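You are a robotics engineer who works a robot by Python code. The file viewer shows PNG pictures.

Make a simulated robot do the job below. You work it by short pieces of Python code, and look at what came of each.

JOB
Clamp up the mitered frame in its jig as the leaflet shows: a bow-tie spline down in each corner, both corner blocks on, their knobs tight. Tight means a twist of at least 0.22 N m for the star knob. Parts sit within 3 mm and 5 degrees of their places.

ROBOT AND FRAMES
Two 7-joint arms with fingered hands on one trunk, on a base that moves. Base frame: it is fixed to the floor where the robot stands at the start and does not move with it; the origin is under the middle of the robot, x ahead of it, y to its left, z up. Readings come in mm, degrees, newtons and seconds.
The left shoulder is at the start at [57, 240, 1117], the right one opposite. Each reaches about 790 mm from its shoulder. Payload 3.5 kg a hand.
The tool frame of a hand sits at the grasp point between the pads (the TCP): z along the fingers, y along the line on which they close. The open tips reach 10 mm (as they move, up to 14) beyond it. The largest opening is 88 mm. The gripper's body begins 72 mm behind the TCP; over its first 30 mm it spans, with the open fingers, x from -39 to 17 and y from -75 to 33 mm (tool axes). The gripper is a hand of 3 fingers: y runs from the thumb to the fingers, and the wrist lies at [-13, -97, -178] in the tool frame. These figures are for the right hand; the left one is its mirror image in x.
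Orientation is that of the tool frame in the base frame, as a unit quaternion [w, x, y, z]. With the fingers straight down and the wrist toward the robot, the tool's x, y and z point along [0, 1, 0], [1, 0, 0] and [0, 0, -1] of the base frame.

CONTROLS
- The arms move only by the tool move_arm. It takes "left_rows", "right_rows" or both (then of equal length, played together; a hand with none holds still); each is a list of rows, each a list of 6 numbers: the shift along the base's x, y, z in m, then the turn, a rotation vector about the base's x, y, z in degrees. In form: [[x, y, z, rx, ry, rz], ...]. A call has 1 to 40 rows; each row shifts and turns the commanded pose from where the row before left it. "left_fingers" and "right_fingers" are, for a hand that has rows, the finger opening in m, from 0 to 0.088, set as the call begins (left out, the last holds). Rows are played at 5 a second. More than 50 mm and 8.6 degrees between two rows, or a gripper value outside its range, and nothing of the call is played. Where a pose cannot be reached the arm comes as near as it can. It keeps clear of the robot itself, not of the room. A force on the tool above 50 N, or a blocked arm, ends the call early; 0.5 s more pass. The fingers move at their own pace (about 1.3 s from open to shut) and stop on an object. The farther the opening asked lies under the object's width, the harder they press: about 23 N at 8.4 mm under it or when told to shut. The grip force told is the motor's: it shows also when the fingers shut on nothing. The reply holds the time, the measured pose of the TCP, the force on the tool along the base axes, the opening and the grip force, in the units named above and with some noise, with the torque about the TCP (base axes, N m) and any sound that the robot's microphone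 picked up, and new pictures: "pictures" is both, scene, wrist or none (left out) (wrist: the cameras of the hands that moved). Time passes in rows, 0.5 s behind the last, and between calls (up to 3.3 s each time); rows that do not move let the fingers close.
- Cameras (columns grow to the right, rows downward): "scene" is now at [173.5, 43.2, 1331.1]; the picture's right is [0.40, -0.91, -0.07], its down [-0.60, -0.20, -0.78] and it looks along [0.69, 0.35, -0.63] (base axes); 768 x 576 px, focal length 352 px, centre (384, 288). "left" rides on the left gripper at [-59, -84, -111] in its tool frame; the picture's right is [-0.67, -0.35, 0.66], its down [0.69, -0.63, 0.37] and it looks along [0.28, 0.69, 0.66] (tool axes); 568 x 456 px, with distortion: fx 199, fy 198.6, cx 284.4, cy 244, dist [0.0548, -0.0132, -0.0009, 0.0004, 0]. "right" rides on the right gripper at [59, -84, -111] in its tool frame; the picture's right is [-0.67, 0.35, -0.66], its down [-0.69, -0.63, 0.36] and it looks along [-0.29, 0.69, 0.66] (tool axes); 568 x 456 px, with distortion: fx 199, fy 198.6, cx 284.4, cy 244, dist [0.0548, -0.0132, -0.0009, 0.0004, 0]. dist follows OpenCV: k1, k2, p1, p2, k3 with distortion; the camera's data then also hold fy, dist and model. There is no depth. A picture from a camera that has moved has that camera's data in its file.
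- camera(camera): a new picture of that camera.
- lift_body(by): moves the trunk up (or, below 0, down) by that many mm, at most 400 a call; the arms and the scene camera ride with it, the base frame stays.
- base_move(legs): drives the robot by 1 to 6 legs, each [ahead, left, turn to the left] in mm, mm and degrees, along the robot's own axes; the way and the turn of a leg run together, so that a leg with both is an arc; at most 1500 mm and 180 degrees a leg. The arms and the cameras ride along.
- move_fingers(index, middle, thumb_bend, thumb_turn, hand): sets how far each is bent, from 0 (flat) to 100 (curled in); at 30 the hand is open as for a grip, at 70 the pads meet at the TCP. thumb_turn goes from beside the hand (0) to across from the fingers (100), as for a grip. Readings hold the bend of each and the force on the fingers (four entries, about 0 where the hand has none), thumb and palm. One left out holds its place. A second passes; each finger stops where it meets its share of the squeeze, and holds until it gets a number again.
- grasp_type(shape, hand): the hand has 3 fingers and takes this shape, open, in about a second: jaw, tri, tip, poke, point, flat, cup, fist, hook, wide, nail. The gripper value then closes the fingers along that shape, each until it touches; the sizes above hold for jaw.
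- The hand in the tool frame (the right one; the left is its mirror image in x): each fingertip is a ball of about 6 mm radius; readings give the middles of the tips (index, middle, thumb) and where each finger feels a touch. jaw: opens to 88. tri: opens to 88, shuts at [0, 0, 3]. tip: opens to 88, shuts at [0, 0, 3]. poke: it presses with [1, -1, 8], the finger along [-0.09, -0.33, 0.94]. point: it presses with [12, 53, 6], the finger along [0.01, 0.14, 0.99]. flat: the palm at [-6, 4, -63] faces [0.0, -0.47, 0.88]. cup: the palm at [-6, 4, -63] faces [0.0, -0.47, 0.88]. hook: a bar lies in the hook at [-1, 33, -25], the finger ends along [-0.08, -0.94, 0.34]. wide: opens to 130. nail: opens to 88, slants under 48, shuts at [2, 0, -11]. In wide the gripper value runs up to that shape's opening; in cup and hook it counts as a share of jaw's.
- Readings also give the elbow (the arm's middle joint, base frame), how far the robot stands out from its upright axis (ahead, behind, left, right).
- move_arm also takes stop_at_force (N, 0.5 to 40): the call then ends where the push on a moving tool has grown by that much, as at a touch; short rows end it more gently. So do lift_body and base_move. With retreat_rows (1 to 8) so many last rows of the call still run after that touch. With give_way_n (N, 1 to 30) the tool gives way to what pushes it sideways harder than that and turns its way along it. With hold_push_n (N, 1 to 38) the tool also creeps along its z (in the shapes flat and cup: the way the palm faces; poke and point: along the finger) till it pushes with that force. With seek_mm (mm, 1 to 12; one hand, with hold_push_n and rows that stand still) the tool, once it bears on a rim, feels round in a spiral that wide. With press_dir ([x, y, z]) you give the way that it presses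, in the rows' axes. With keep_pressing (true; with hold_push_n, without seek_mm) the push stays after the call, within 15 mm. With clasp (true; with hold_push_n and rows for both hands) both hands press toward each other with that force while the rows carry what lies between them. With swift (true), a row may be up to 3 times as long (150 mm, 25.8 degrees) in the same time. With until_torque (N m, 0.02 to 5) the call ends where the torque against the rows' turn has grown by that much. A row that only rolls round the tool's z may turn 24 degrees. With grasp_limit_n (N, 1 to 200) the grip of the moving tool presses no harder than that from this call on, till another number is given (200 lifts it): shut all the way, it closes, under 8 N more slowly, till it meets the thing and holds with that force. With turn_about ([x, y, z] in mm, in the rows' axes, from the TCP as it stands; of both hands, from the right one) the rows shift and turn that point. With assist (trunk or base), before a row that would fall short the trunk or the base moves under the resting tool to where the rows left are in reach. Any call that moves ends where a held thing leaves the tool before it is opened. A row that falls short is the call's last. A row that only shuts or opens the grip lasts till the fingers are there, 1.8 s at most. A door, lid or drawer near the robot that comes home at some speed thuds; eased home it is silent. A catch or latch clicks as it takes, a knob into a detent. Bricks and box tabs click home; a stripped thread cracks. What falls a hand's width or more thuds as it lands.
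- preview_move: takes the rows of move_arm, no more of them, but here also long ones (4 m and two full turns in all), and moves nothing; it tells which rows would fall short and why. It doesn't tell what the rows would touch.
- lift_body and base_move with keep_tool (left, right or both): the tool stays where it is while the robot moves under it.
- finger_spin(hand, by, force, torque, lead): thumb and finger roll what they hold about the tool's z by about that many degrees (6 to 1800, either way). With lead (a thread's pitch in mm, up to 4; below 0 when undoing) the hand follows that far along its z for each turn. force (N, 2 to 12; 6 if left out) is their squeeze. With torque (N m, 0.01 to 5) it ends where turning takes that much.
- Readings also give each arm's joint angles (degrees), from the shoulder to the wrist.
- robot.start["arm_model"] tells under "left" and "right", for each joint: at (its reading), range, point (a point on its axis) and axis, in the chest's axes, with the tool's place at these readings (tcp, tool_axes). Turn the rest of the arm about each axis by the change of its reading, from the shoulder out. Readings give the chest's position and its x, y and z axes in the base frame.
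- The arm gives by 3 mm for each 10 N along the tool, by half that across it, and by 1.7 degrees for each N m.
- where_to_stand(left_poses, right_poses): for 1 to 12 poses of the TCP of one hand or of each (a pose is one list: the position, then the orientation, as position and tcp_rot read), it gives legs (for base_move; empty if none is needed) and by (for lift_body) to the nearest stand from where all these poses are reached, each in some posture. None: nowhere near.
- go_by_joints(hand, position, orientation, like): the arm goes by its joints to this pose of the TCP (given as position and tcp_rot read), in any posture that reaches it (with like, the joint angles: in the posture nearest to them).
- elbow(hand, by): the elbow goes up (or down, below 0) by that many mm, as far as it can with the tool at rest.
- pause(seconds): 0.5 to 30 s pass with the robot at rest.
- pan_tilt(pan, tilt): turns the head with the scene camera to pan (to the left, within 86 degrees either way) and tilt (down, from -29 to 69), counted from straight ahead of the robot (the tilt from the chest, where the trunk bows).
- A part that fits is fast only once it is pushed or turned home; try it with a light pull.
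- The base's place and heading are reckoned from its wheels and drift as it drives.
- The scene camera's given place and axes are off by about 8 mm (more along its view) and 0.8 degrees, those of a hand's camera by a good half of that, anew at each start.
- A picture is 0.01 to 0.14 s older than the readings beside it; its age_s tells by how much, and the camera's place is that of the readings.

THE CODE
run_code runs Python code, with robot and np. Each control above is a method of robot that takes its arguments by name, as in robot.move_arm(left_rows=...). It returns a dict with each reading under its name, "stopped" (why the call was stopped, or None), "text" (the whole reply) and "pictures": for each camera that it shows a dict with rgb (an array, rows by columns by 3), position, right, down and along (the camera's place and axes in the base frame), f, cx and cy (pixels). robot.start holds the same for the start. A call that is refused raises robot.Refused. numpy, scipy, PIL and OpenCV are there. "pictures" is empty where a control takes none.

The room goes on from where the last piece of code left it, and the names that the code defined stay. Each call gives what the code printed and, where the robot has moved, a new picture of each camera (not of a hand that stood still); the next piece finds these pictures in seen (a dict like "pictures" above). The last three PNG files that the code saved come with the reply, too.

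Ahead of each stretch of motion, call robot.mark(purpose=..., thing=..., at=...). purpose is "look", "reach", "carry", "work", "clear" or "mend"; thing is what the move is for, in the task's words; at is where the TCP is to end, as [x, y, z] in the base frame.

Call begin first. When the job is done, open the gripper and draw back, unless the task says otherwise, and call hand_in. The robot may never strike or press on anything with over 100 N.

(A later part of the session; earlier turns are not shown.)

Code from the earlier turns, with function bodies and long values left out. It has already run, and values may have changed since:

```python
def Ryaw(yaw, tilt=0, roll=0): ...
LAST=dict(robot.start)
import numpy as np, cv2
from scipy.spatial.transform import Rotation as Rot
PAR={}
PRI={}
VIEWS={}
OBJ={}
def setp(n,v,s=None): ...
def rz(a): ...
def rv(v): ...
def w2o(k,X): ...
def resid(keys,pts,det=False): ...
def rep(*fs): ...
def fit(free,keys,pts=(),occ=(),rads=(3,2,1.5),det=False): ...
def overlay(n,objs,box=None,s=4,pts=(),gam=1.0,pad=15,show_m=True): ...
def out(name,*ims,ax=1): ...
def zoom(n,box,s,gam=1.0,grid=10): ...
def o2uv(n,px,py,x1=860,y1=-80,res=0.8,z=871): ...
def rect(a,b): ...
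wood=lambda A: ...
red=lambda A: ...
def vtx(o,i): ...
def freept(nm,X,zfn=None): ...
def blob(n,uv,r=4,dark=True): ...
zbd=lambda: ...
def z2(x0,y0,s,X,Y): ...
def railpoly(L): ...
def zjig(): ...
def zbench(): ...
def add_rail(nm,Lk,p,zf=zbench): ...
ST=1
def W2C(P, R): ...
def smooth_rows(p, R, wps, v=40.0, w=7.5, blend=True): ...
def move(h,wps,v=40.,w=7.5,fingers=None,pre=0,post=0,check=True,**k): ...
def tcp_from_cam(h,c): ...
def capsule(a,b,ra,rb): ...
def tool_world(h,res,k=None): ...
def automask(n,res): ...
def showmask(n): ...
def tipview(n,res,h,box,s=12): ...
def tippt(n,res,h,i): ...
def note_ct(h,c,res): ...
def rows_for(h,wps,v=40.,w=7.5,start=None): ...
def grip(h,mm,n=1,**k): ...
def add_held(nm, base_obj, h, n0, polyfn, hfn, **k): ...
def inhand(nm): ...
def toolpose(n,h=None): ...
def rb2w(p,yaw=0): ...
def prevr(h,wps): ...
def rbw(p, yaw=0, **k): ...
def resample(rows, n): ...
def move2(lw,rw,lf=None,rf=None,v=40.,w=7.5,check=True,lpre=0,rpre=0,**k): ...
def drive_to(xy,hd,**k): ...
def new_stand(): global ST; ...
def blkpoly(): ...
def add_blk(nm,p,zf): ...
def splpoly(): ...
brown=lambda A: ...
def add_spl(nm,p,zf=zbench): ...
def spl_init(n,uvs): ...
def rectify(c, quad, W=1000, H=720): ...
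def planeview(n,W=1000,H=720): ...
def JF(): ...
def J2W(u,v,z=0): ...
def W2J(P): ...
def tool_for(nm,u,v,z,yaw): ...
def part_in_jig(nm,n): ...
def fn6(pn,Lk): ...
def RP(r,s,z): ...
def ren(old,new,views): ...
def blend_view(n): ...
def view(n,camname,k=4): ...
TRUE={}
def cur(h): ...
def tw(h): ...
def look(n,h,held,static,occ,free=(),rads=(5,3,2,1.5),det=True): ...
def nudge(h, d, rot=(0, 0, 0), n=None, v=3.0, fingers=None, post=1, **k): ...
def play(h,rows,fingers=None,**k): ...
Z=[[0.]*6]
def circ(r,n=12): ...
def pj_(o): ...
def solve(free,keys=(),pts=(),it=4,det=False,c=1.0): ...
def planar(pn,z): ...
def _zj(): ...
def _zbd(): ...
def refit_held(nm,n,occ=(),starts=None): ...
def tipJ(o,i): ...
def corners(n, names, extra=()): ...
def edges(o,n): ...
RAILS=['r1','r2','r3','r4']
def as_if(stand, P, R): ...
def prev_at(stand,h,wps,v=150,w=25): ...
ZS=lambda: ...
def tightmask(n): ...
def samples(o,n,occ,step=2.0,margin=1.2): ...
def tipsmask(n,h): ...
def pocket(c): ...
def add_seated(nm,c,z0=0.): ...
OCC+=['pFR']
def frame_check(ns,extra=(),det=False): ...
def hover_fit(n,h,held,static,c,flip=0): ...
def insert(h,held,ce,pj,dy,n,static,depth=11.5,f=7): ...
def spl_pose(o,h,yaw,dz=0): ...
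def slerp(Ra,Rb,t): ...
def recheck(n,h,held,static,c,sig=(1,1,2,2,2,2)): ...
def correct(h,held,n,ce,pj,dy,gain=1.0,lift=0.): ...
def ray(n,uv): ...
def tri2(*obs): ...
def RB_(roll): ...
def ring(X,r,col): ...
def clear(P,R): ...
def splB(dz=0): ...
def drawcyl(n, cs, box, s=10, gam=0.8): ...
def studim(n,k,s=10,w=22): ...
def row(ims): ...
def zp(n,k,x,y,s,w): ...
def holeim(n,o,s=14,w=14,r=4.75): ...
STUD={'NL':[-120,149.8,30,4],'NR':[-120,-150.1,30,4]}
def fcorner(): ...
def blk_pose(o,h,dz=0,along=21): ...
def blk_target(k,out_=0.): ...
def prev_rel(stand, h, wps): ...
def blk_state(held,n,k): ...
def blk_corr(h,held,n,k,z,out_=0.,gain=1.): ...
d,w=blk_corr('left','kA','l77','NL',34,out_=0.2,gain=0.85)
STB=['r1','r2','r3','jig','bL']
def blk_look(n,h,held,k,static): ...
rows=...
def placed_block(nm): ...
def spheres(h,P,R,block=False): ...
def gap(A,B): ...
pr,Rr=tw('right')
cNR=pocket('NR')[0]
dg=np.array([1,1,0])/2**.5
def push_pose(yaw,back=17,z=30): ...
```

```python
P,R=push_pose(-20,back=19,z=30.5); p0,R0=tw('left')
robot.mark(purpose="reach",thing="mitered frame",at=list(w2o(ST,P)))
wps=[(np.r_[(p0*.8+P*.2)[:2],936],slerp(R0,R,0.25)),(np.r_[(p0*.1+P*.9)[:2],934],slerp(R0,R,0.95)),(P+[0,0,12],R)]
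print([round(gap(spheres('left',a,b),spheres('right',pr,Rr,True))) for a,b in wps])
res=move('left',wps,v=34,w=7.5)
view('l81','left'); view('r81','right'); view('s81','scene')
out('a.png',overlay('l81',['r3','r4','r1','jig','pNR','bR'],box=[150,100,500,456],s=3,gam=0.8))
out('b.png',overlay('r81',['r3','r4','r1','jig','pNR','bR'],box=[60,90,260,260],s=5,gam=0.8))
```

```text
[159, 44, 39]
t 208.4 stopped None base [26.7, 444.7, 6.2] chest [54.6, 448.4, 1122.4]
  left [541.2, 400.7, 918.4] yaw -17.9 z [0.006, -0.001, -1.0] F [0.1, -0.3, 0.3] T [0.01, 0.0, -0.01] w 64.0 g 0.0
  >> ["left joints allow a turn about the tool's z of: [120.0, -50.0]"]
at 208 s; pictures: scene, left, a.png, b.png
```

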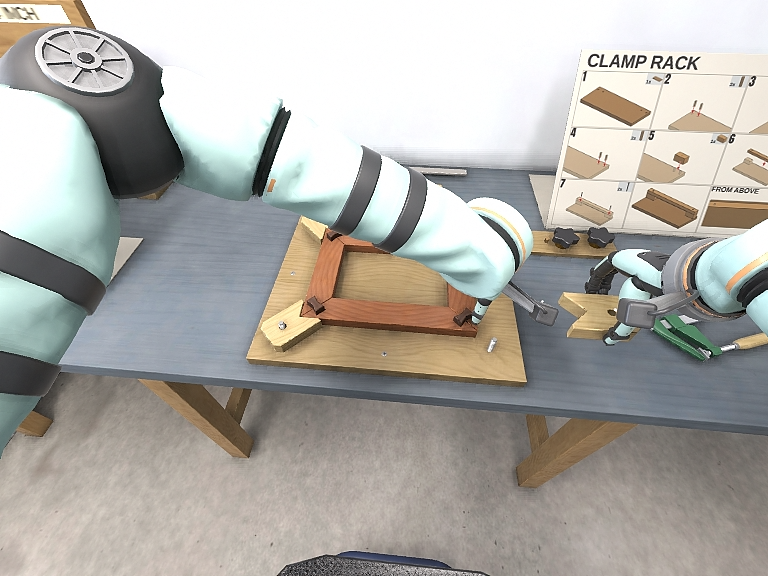

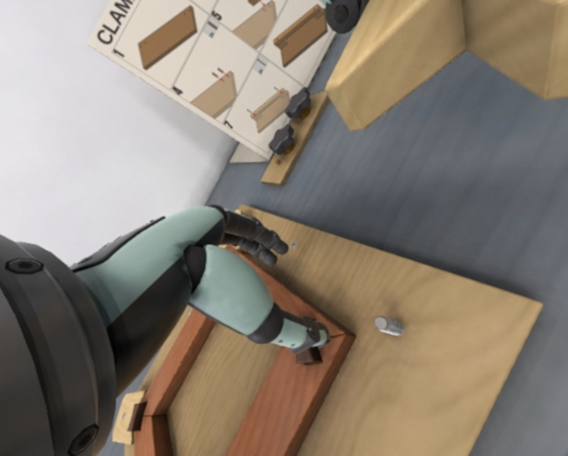

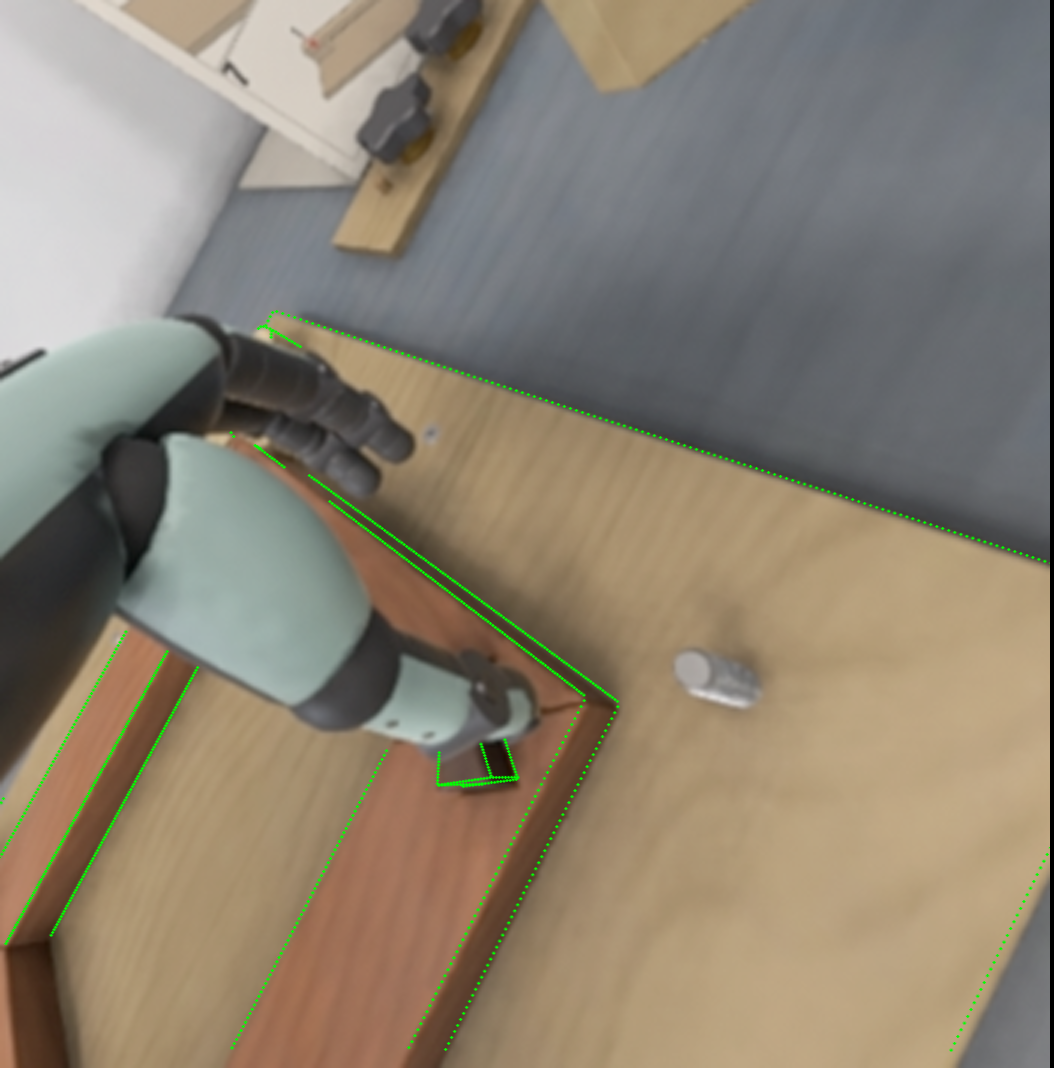

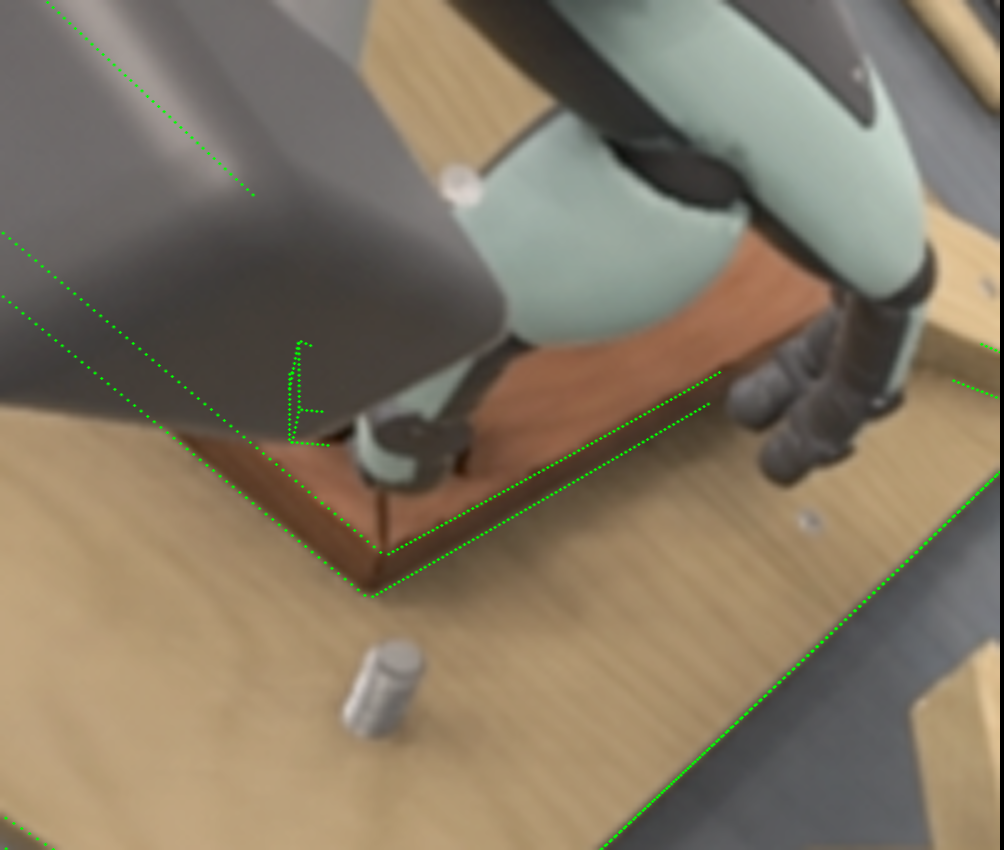

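```python
BM=[[(318,0),(318,135),(370,135),(480,70),(568,110),(568,0)]]
VIEWS['l81']['mask']=list(VIEWS['l81']['mask'])+BM
fit(['vl81'],[(o,'l81') for o in ['jig','r1','r3','r4','bL']],occ=OCC,rads=(4,2.5,1.5,1.2),det=True); TRUE['left']=('l81',LAST)
Pn,Rn=tw('left'); th=W2J(Pn+Rn@[LAST['left_fingertips'][2][0],LAST['left_fingertips'][2][1],0]); tgt=np.r_[cNR[:2],30.5]-18*dg; print(th,tgt)
robot.mark(purpose="work",thing="mitered frame",at=list(np.array(LAST['left_position'])+[6,7,-12]))
res=play('left',nudge('left',tgt-th,v=4.5)+nudge('left',12*dg,v=1.3),stop_at_force=5)
print(LAST['left_fingertips'])
view('l82','left'); VIEWS['l82']['mask']=list(VIEWS['l82']['mask'])+BM; view('s82','scene')
VIEWS['s82']['mask']=list(VIEWS['s82']['mask'])+[[(200,100),(200,230),(300,225),(400,262),(470,310),(472,335),(565,335),(540,190),(420,150)]]
fit(['vl82','vs82'],[(o,n) for n in ('l82','s82') for o in ['jig','bL','r1']],occ=OCC,rads=(3,1.5,1.2))
frame_check(['l82','s82'],extra=['qL']); print(fcorner()); TRUE['left']=('l82',LAST)
out('a.png',overlay('l82',['r3','r4','r1','jig'],box=[250,230,450,420],s=5,gam=0.8))
```

```text
jig l81 98 rms 0.15 med 0.09
   r1 l81 125 rms 0.25 med 0.16
   r3 l81 83 rms 0.38 med 0.16
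   r4 l81 87 rms 0.27 med 0.18
   bL l81 45 rms 0.30 med 0.22
[ -94.6 -125.7   42.3] [ -93.6 -123.4   30.5]
t 212.2 stopped None base [26.7, 444.7, 6.2] chest [54.3, 447.9, 1122.4]
  left [550.0, 412.8, 905.3] yaw -17.8 z [0.006, -0.001, -1.0] F [-1.0, -2.2, -0.4] T [-0.02, -0.04, 0.08] w 61.9 g 0.0
  >> ["left joints allow a turn about the tool's z of: [30.0, -50.0]"]
  ff [0.0, 0.0, 0.0, 0.0, 2.7, 0.0] mean None
[[-5.1, 37.0, 3.7], [8.9, 37.6, 3.4], [-1.0, -39.1, 2.0]]
[[79.61, -0.36, 0.06], [0.2, 111.11, 89.48], [-79.64, 0.66, -180.04], [-1.56, -112.36, -90.63]]
FL {'shear': -0.97, 'gap': 0.01, 'ang': -0.58, 'c': [79.78, 109.98, 18.21]}
NL {'shear': 0.96, 'gap': 0.64, 'ang': 0.48, 'c': [-79.61, 111.21, 18.21]}
NR {'shear': -2.76, 'gap': 0.2, 'ang': -0.59, 'c': [-80.57, -110.38, 18.21]}
FR {'shear': 1.11, 'gap': 2.93, 'ang': 0.7, 'c': [79.02, -111.77, 18.21]}
qL [-100.42, 131.51, 136.46, -0.38] +- [0.65, 0.47, 0.37, 1.02]
{'NL': ([-99.46, 130.63], [-99.5, 131.93]), 'NR': ([-99.65, -129.29], [-101.67, -131.17])}
at 212 s; pictures: scene, left, a.png
```

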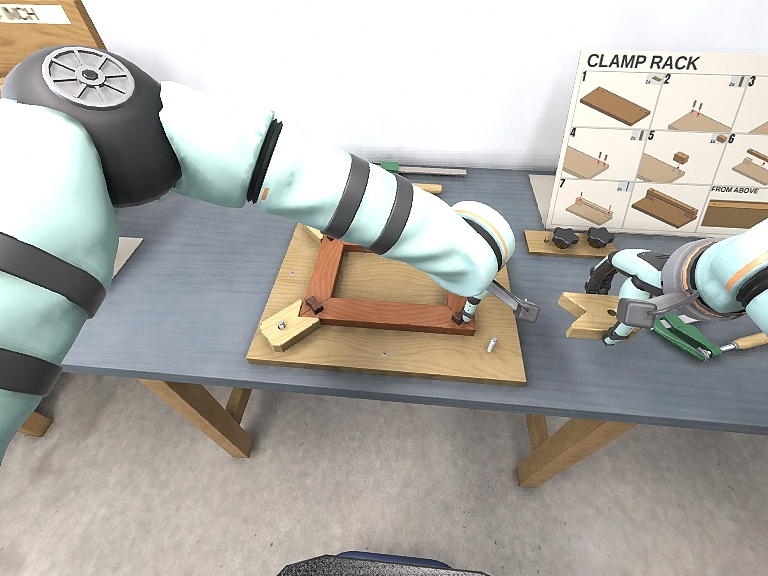

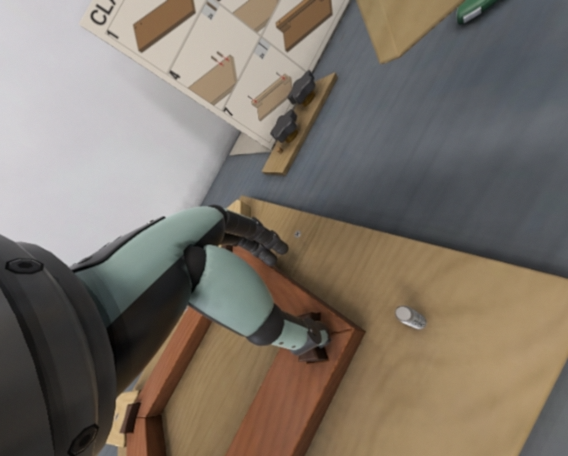

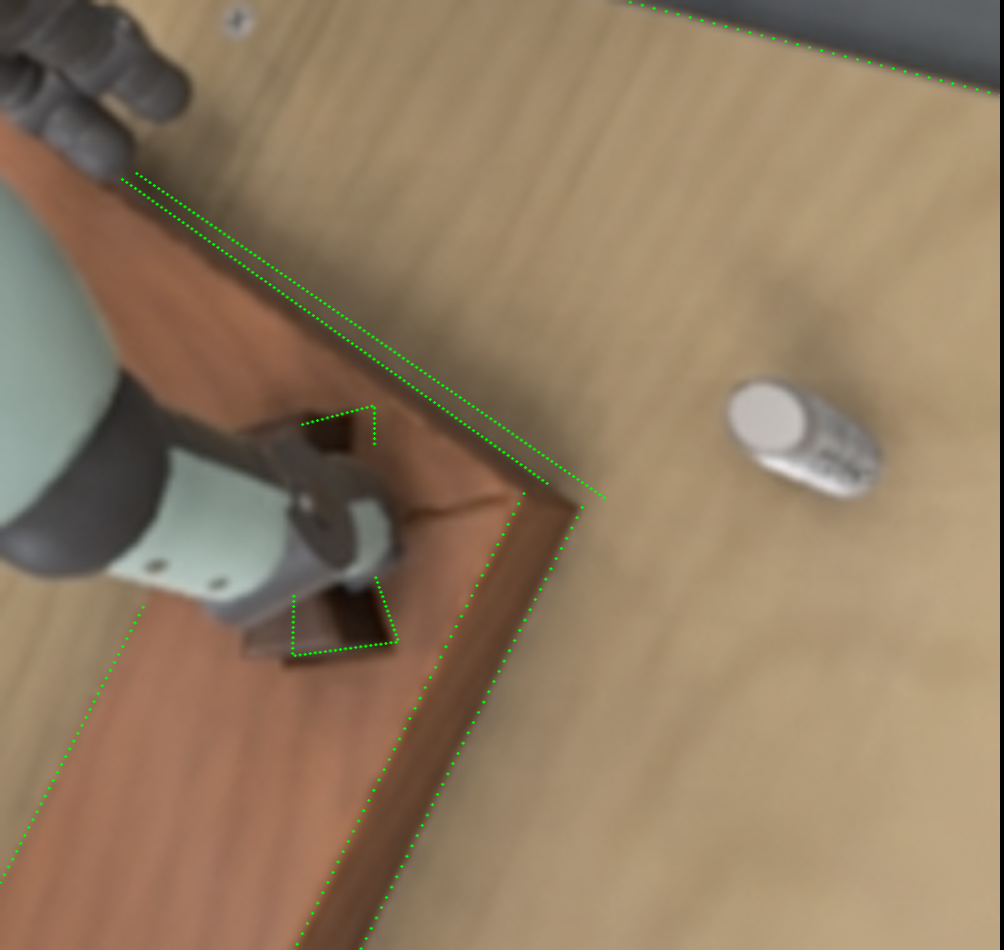

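```python
PAR['r4']=np.array(PAR['r4']); print(PAR['r4'],pj_('r4'))
def set_rail(o,u,v,a):
    w=J2W(u,v,0); PAR[o][:2]=w[:2]; PAR[o][2]=a+PAR['jig'][2]
set_rail('r4',0.2,-109.7,-90.1); print(pj_('r4'))
fit(['r4'],[('r4','l82')],occ=OCC,rads=(1.5,1.2),det=True); print(pj_('r4'),fcorner())
view('r82','right'); PRI['kB']=(PAR['kB'].copy(),np.array([1,1,1,1,1,1.])); fit(['kB'],[('kB','r82')],occ=['kB'],rads=(2,1.5,1.2),det=True); rep('kB')
apR,hdR=blk_target('NR'); PTr,RTr=tool_for('kB',apR[0],apR[1],42,hdR); pr,Rr=tw('right'); pl,Rl=tw('left')
PL,RL=rbw([420,310,1000],-20)
lw=[(pl+[-3,-3,6],Rl),(pl+[-4,5,40],Rl),(pl+[-20,90,75],Rl),(PL,RL)]
rw=[(np.r_[(pr*.15+PTr*.85)[:2],PTr[2]+22],slerp(Rr,RTr,0.9)),(PTr,RTr)]
def play_poses(h,rows):
    p,R=tw(h); Rs=rz(PAR['st%d'%ST][2]); o=[]
    for r in rows: p=p+Rs@np.array(r[:3])*1000; R=Rs@rv(np.array(r[3:]))@Rs.T@R; o.append((p,R))
    return o
Lr=rows_for('left',lw,36,7.5); Rrw=rows_for('right',rw,36,7.5); n_=max(len(Lr),len(Rrw)+5); print(len(Lr),len(Rrw))
A=play_poses('left',resample(Lr,n_)); B=play_poses('right',Z*5+resample(Rrw,n_-5))
print([round(gap(spheres('left',*a),spheres('right',*b,True))) for a,b in zip(A,B)])
```

```text
[593.4 412.5 -86.8] [-1.56, -112.36, -90.63]
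[0.2, -109.7, -90.1]
   r4 l82 80 rms 0.31 med 0.18
[0.27, -108.89, -90.05] {'NL': ([-99.46, 130.63], [-99.5, 131.93]), 'NR': ([-99.65, -129.29], [-99.64, -128.71])}
   kB r82 151 rms 0.34 med 0.11
kB [-0.26, -0.05, -1.1, 1.46, -0.49, -0.86] +- [0.13, 0.34, 0.38, 0.3, 0.4, 0.18]
14 8
[48, 42, 60, 84, 113, 132, 143, 156, 172, 190, 211, 233, 257, 265]
at 212 s; pictures: none, as the robot has not moved
```

```python
robot.mark(purpose="carry",thing="corner block",at=list(w2o(ST,PTr-[0,0,42])))
res=move2(lw,rw,v=36,rpre=5)
view('s83','scene'); view('l83','left'); view('r83','right'); VIEWS['s83']['mate']={'left':'l83','right':'r83'}
out('a.png',overlay('r83',RAILS+['jig','bL','bR','kB'],box=[0,0,568,456],s=2,gam=0.9))
out('b.png',overlay('s83',RAILS+['jig','bL','bR','kB','qL'],box=[230,180,680,460],s=3,gam=0.9))
```

```text
t 216.2 stopped None base [26.7, 444.7, 6.2] chest [54.7, 451.2, 1119.0]
  left [408.7, 801.3, 1001.0] yaw -14.0 z [-0.002, -0.001, -1.0] F [0.0, -0.4, -0.6] T [0.02, -0.02, 0.03] w 62.0 g 0.1
  right [489.4, 391.4, 933.0] yaw -37.9 z [-0.015, 0.022, -1.0] F [0.8, 0.9, -0.7] T [0.01, -0.01, 0.0] w 46.4 g 9.9
  >> ["left joints allow a turn about the tool's z of: [70.0, -100.0]", "right joints allow a turn about the tool's z of: [50.0, -90.0]"]
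at 216 s; pictures: scene, right, left, a.png, b.png
```

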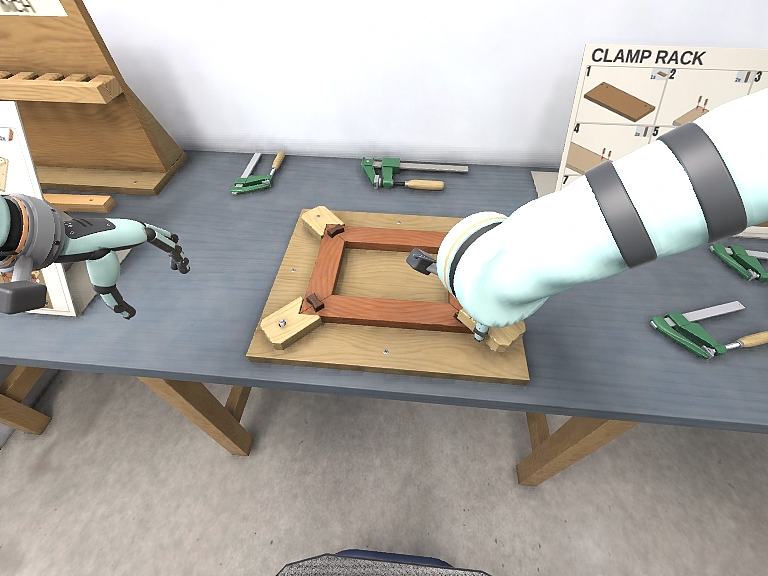

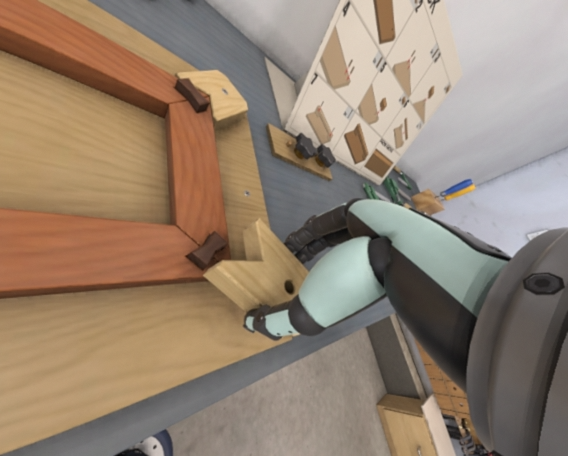

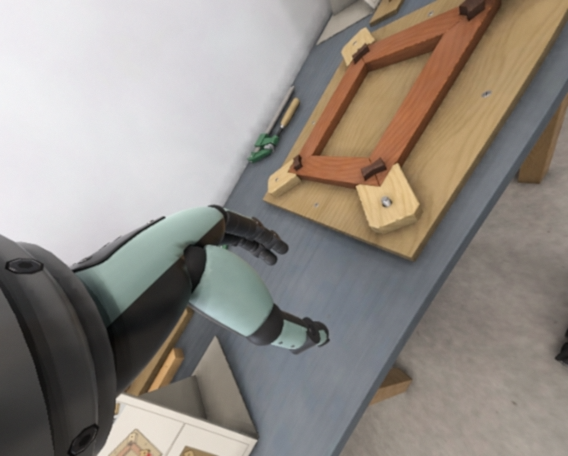

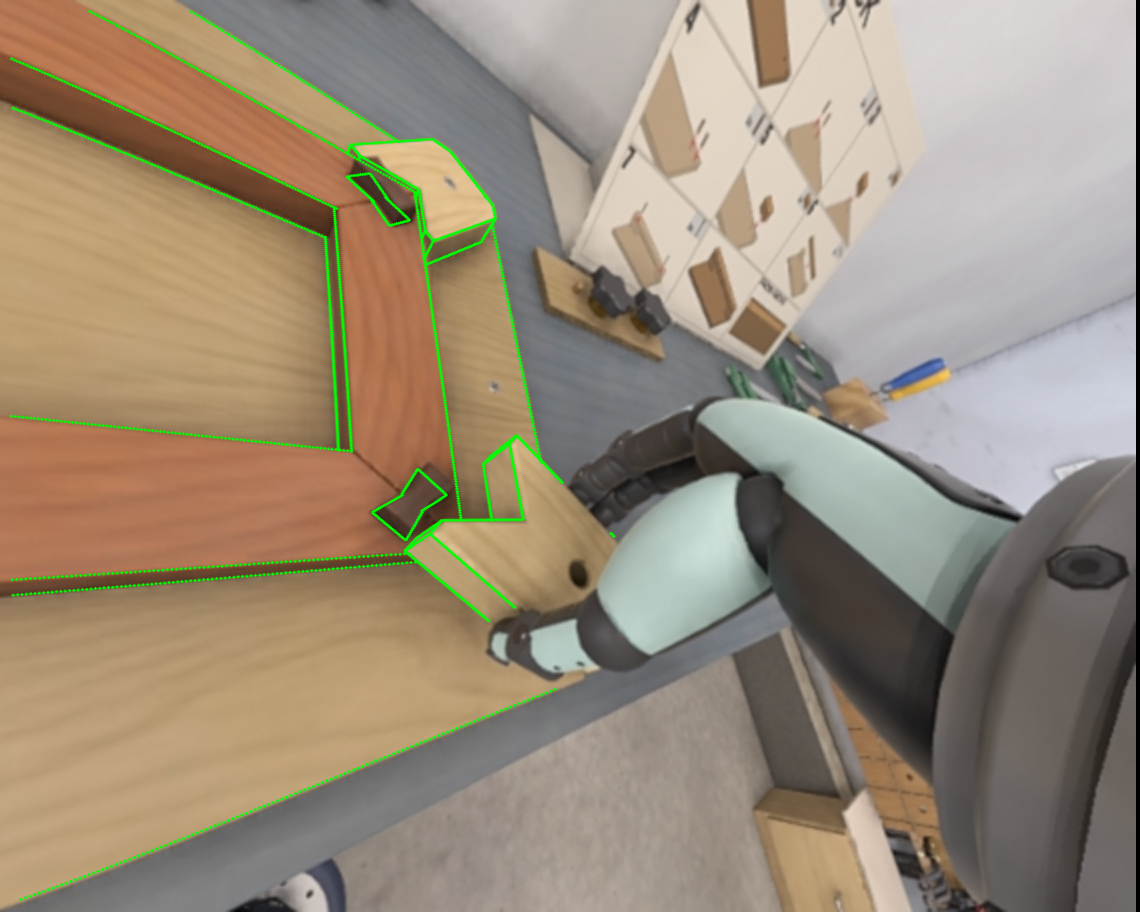

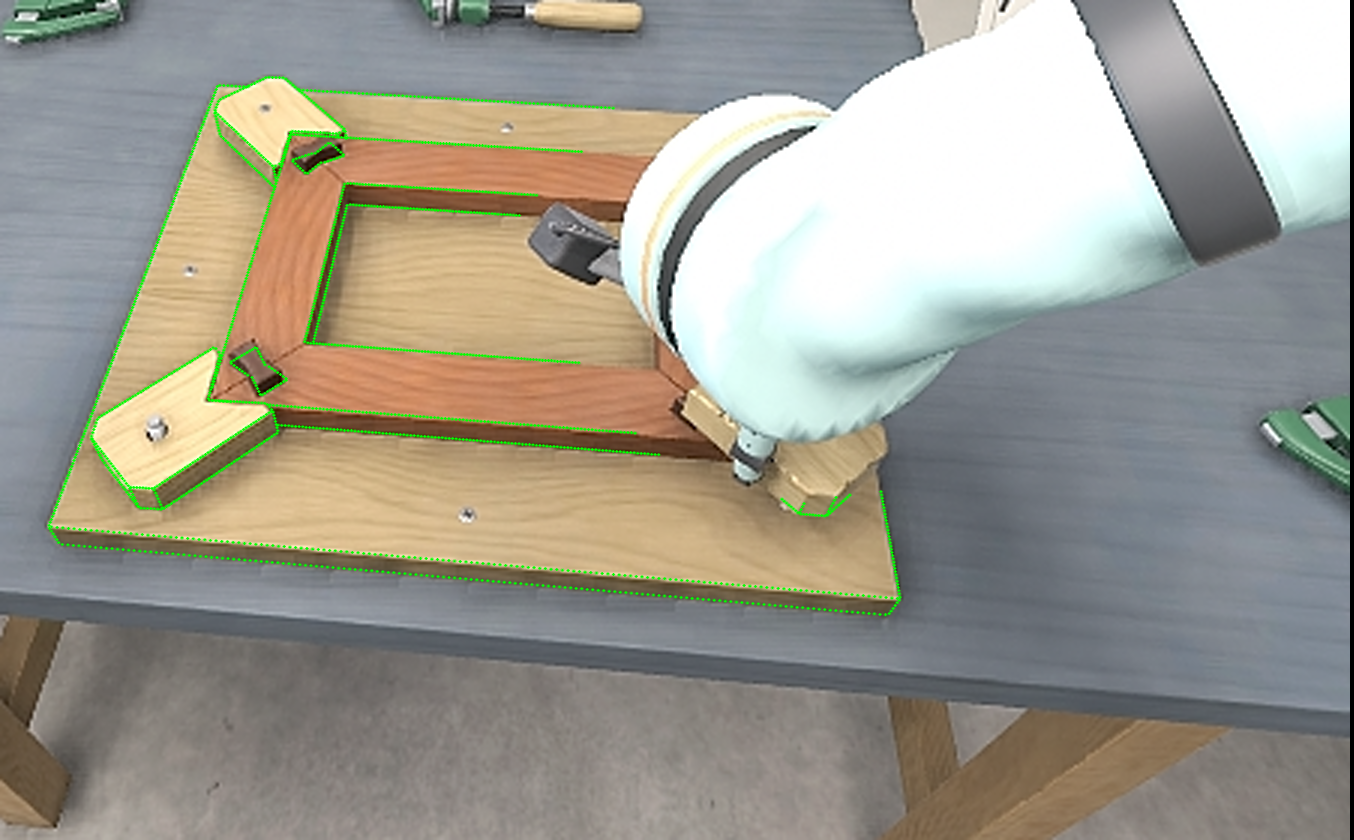

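```python
ARM=[(680,170),(500,208),(445,215),(433,245),(405,245),(404,268),(436,280),(462,310),(473,322),(473,343),(488,343),(491,329),(515,328),(550,300),(680,258)]
VIEWS['s83']['mask_tips']=[ARM]; VIEWS['s83']['mask']=list(VIEWS['s83']['mask'])+[ARM]
OCC.append('kB'); frame_check(['s83','l83','r83'],extra=['qL']); OCC.remove('kB'); print(fcorner())
PRI['kB']=(PAR['kB'].copy(),np.array([1,1,1,1,2,1.]))
fit(['kB'],[('kB','r83')],occ=['kB'],rads=(2,1.5,1.2),det=True); rep('kB'); blk_state('kB','r83','NR')
fit(['kB'],[('kB','r83'),('kB','s83')],occ=['kB'],rads=(1.5,1.2),det=True); rep('kB'); blk_state('kB','r83','NR')
TRUE['right']=('r83',LAST); TRUE['left']=('l83',LAST)
out('a.png',overlay('r83',['kB'],box=[188,205,328,340],s=6,gam=0.8),overlay('s83',['kB'],box=[445,295,535,360],s=8,gam=0.8))
```

```text
[[80.24, -0.16, -0.01], [0.67, 110.92, 89.66], [-79.64, 2.06, -179.82], [1.94, -109.58, -90.34]]
FL {'shear': -0.67, 'gap': 0.13, 'ang': -0.33, 'c': [80.4, 110.11, 18.21]}
NL {'shear': -0.98, 'gap': -0.01, 'ang': 0.52, 'c': [-79.59, 111.69, 18.21]}
NR {'shear': 0.1, 'gap': 1.69, 'ang': -0.52, 'c': [-78.61, -108.5, 18.21]}
FR {'shear': 1.09, 'gap': -1.32, 'ang': 0.32, 'c': [81.01, -110.08, 18.21]}
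qL [-100.35, 131.43, 136.23, -0.56] +- [0.17, 0.13, 0.18, 0.26]
{'NL': ([-99.96, 131.95], [-99.1, 131.43]), 'NR': ([-99.15, -127.96], [-98.06, -128.91])}
   kB r83 144 rms 0.34 med 0.19
kB [0.05, -0.16, -1.04, 1.47, 0.7, -1.3] +- [0.17, 0.33, 0.38, 0.3, 0.5, 0.23]
hole bottom [-119.83, -147.74, 40.32] to stud [-0.17, -2.36] apex [-99.86, -128.14, 41.78] dyaw 0.54 pitch,roll [0.89, -0.01]
   kB r83 145 rms 0.37 med 0.27
   kB s83 67 rms 0.41 med 0.25
kB [-0.13, -0.63, -0.48, 1.18, 0.64, -1.32] +- [0.15, 0.25, 0.28, 0.26, 0.38, 0.21]
hole bottom [-120.04, -147.27, 40.92] to stud [0.04, -2.83] apex [-100.06, -127.69, 42.35] dyaw 0.56 pitch,roll [0.83, -0.29]
at 216 s; pictures: a.png
```

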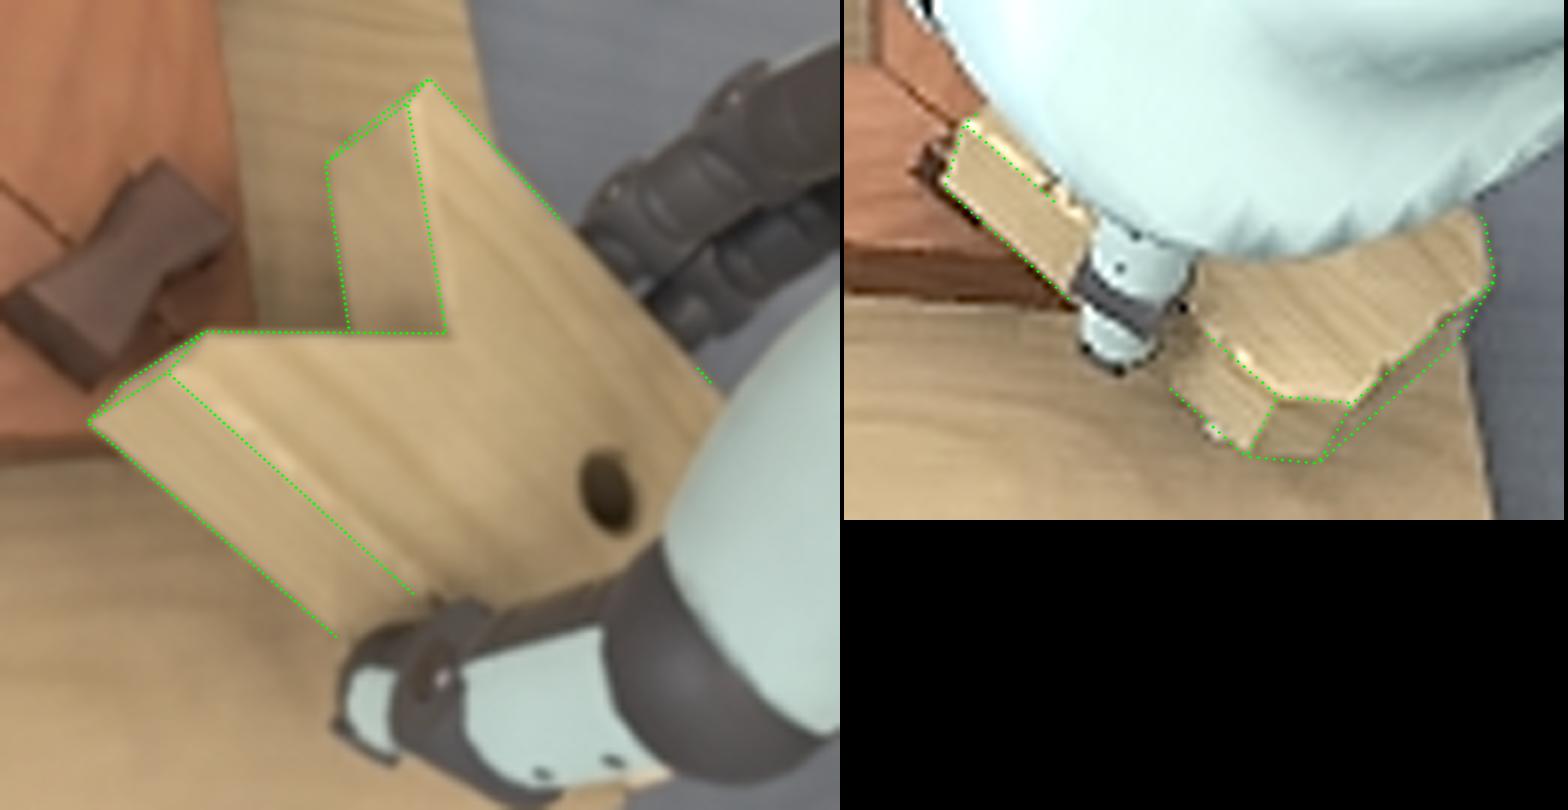

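```python
d,w=blk_corr('right','kB','r83','NR',34,out_=0.0,gain=0.85); d=d+[0,0.2,0]; print(d,w)
rows=nudge('right',d,w,n=2)+nudge('right',[0,0,-12.5],v=2.1)
print(robot.preview_move(right_rows=rows+nudge('right',[0,0,-22],v=5))['text'].split('\n')[0])
res=play('right',rows,stop_at_force=5)
STR=['r1','r4','r3','jig','bR']
blk_look('r84','right','kB','NR',STR)
```

```text
[ 0.1 -2.4 -7. ] [-0.7  0.3  0.5]
every row is in reach
t 218.9 stopped None base [26.7, 444.7, 6.2] chest [54.3, 452.3, 1120.8]
  right [489.7, 390.0, 912.1] yaw -37.3 z [-0.011, 0.013, -1.0] F [0.3, -0.2, -0.9] T [-0.01, 0.01, 0.03] w 46.9 g 9.8
  >> ["right joints allow a turn about the tool's z of: [50.0, -90.0]"]
  ff [5.5, 3.9, 0.0, 0.1, 9.4, 0.0] mean None
   kB r84 144 rms 0.30 med 0.18
kB [0.78, -0.7, -1.29, 1.18, -1.68, -1.0] +- [0.19, 0.31, 0.36, 0.3, 0.48, 0.23]
hole bottom [-119.76, -150.68, 21.5] to stud [-0.24, 0.58] apex [-100.05, -130.77, 21.58] dyaw -0.3 pitch,roll [-1.91, 0.14]
at 219 s; pictures: scene, right, a.png
```

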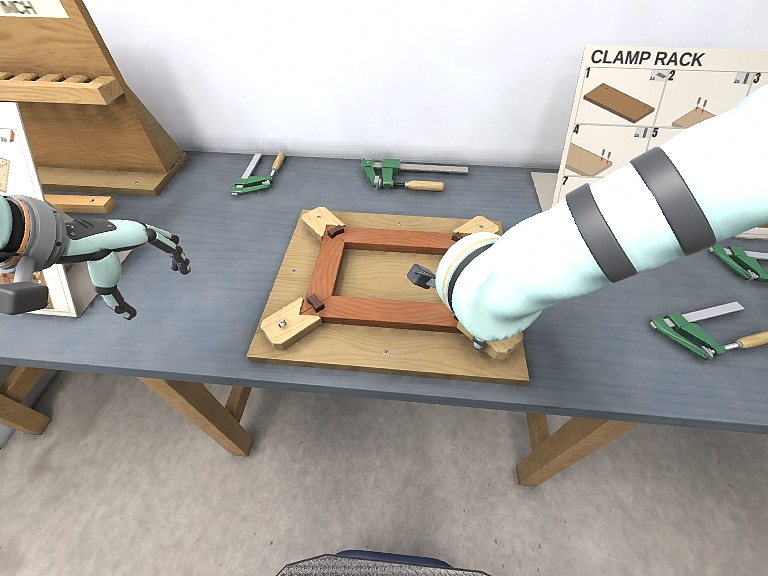

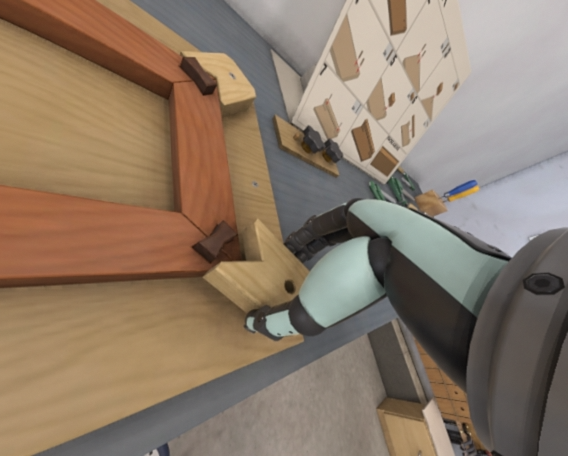

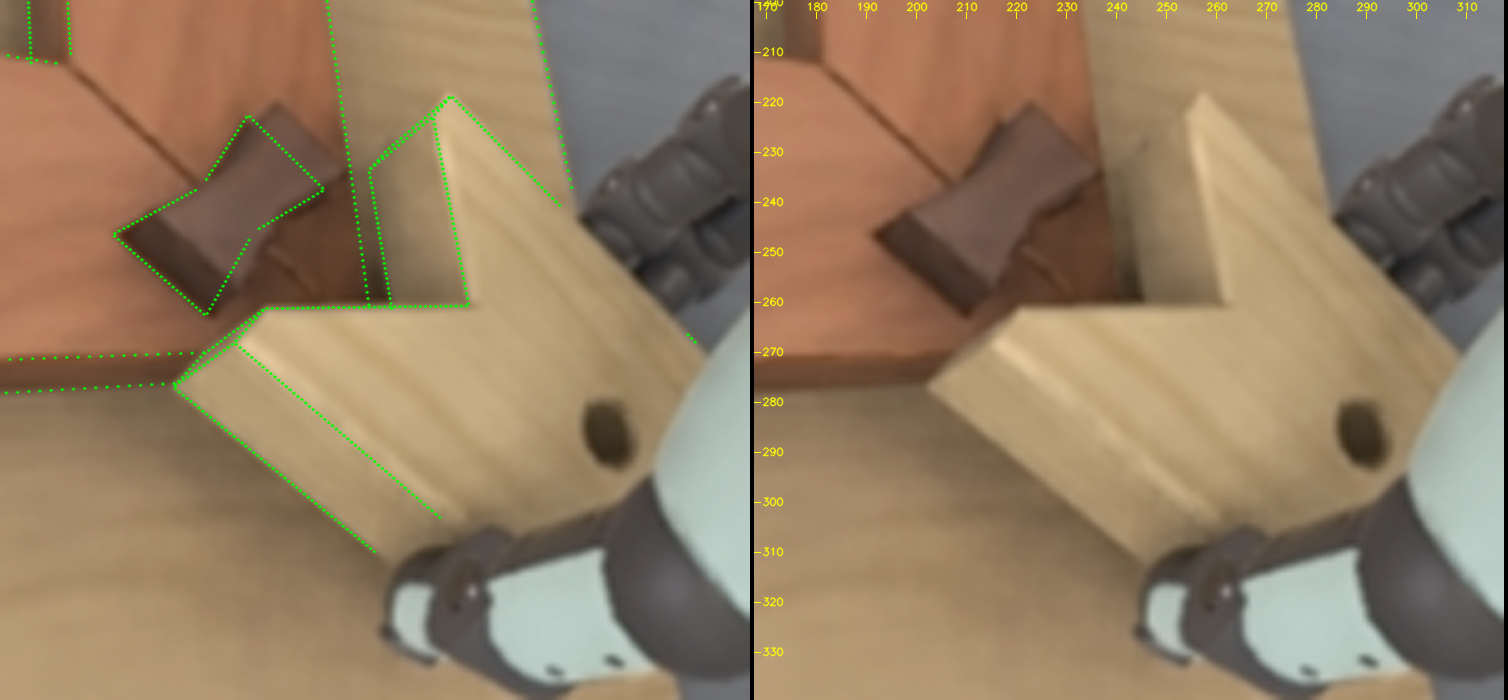

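```python
rows=nudge('right',[-0.2,0.3,-1.5],[0,0,-0.2],n=1)+nudge('right',[0,0,-5],v=1.7)+nudge('right',[0,0,-12],v=3)+nudge('right',[0,0,-5],v=1.3)
res=play('right',rows,stop_at_force=4)
blk_look('r85','right','kB','NR',STR)
```

```text
t 221.8 stopped None base [26.7, 444.7, 6.2] chest [52.4, 451.0, 1121.5]
  right [490.0, 389.4, 890.0] yaw -37.3 z [-0.011, 0.013, -1.0] F [-1.3, 0.0, 2.0] T [-0.01, -0.03, 0.0] w 46.9 g 10.3
  >> ["right joints allow a turn about the tool's z of: [40.0, -360.0]"]
  ff [5.3, 3.6, 0.1, 0.0, 10.0, 0.0] mean None
   kB r85 96 rms 0.23 med 0.16
kB [1.27, -0.48, -0.57, 1.68, -0.74, -1.41] +- [0.27, 0.46, 0.49, 0.4, 0.63, 0.28]
hole bottom [-120.29, -151.86, -0.9] to stud [0.29, 1.76] apex [-100.44, -132.09, -0.33] dyaw 0.13 pitch,roll [-0.93, 0.67]
at 222 s; pictures: scene, right, a.png
```

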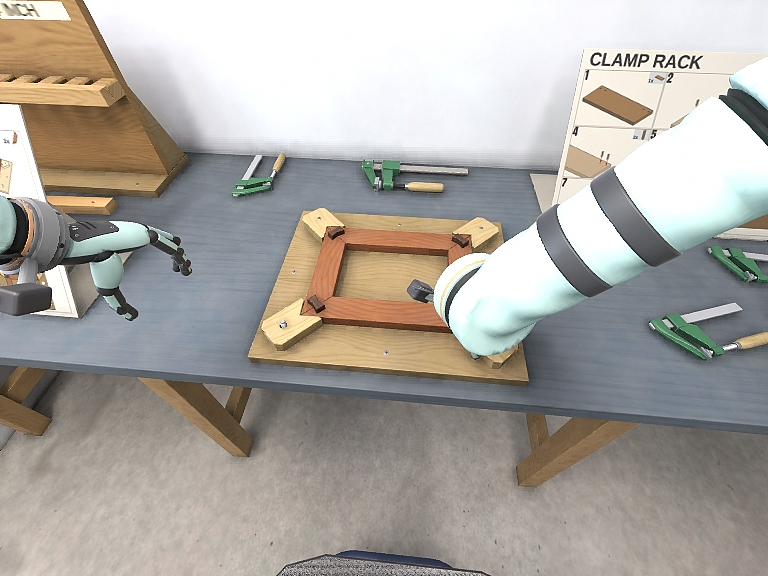

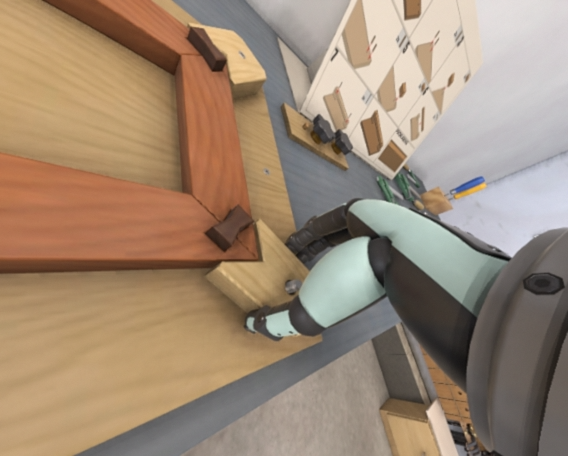

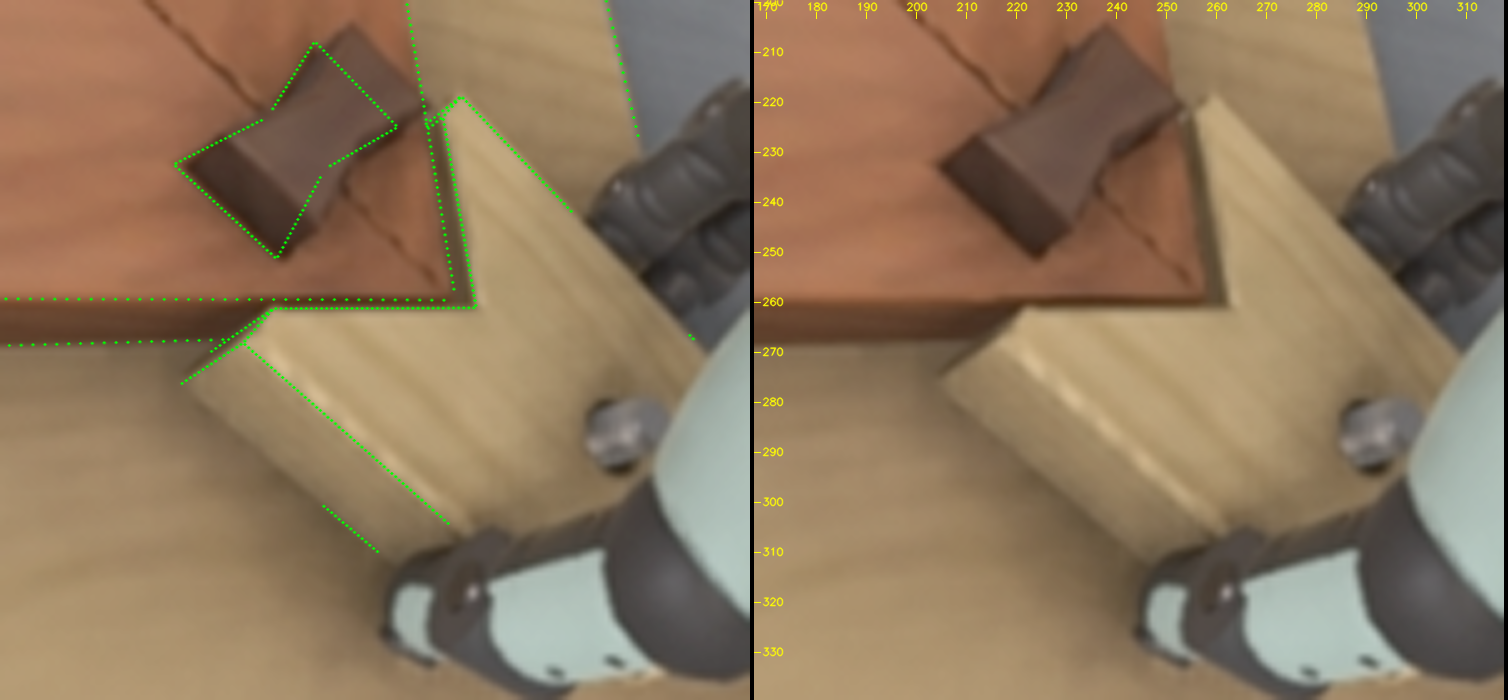

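```python
res=play('right',nudge('right',[0.2,2.0,0.3],n=2),stop_at_force=4)
robot.mark(purpose="clear",thing="corner block",at=list(np.array(LAST['right_position'])+[0,0,38]))
res=play('right',Z*2+nudge('right',[0,0,38],n=3),fingers=62)
setp('qR',[-100.3,-130.3,-135,0],[1.5,1.5,2,1.5]); placed_block('qR'); OCC.append('qR')
view('r86','right'); view('l86','left'); view('s86','scene'); VIEWS['s86']['mask']=list(VIEWS['s86']['mask'])+[ARM]
frame_check(['s86','l86','r86'],extra=['qL','qR']); print(fcorner()); TRUE['right']=('r86',LAST); TRUE['left']=('l86',LAST)
out('a.png',overlay('r86',['qR']+STR,box=[150,210,300,350],s=5,gam=0.8),zoom('r86',[150,210,300,350],5,gam=0.8))
out('b.png',zoom('l81',[250,80,330,190],9,gam=0.6),zoom('r85',[275,95,365,175],9,gam=0.6))
out('c.png',zoom('s81',[515,210,630,265],12,gam=0.6))
```

```text
t 222.4 stopped None base [26.7, 444.7, 6.2] chest [52.8, 450.6, 1121.5]
  right [489.9, 389.7, 891.5] yaw -37.3 z [-0.011, 0.013, -1.0] F [0.2, -0.6, 1.6] T [-0.01, -0.05, 0.0] w 46.9 g 10.2
  >> ["right joints allow a turn about the tool's z of: [40.0, -360.0]"]
  ff [5.9, 3.8, 0.0, 0.0, 9.3, 0.0] mean None
t 224.6 stopped None base [26.7, 444.7, 6.2] chest [52.6, 450.7, 1121.5]
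  right [489.6, 391.5, 927.9] yaw -37.4 z [-0.015, 0.013, -1.0] F [0.5, -0.7, -0.3] T [-0.04, -0.03, 0.02] w 64.2 g 0.1
  >> ["right joints allow a turn about the tool's z of: [50.0, -100.0]"]
  ff [0.0, 0.0, 0.0, 0.0, 0.0, 0.1] mean None
[[80.33, -0.05, -0.02], [0.67, 110.85, 89.72], [-79.64, 1.98, -179.8], [1.88, -109.53, -90.4]]
FL {'shear': -0.53, 'gap': 0.13, 'ang': -0.26, 'c': [80.45, 110.17, 18.21]}
NL {'shear': -1.07, 'gap': -0.04, 'ang': 0.48, 'c': [-79.61, 111.57, 18.21]}
NR {'shear': 0.17, 'gap': 1.46, 'ang': -0.6, 'c': [-78.62, -108.47, 18.21]}
FR {'shear': 1.09, 'gap': -1.12, 'ang': 0.38, 'c': [81.02, -110.04, 18.21]}
qL [-100.4, 131.46, 136.31, -0.4] +- [0.17, 0.13, 0.18, 0.25]
qR [-100.68, -129.69, -134.95, -0.59] +- [0.12, 0.19, 0.16, 0.27]
{'NL': ([-100.01, 131.87], [-99.12, 131.24]), 'NR': ([-99.1, -128.05], [-98.14, -128.75])}
at 225 s; pictures: scene, right, a.png, b.png, c.png
```

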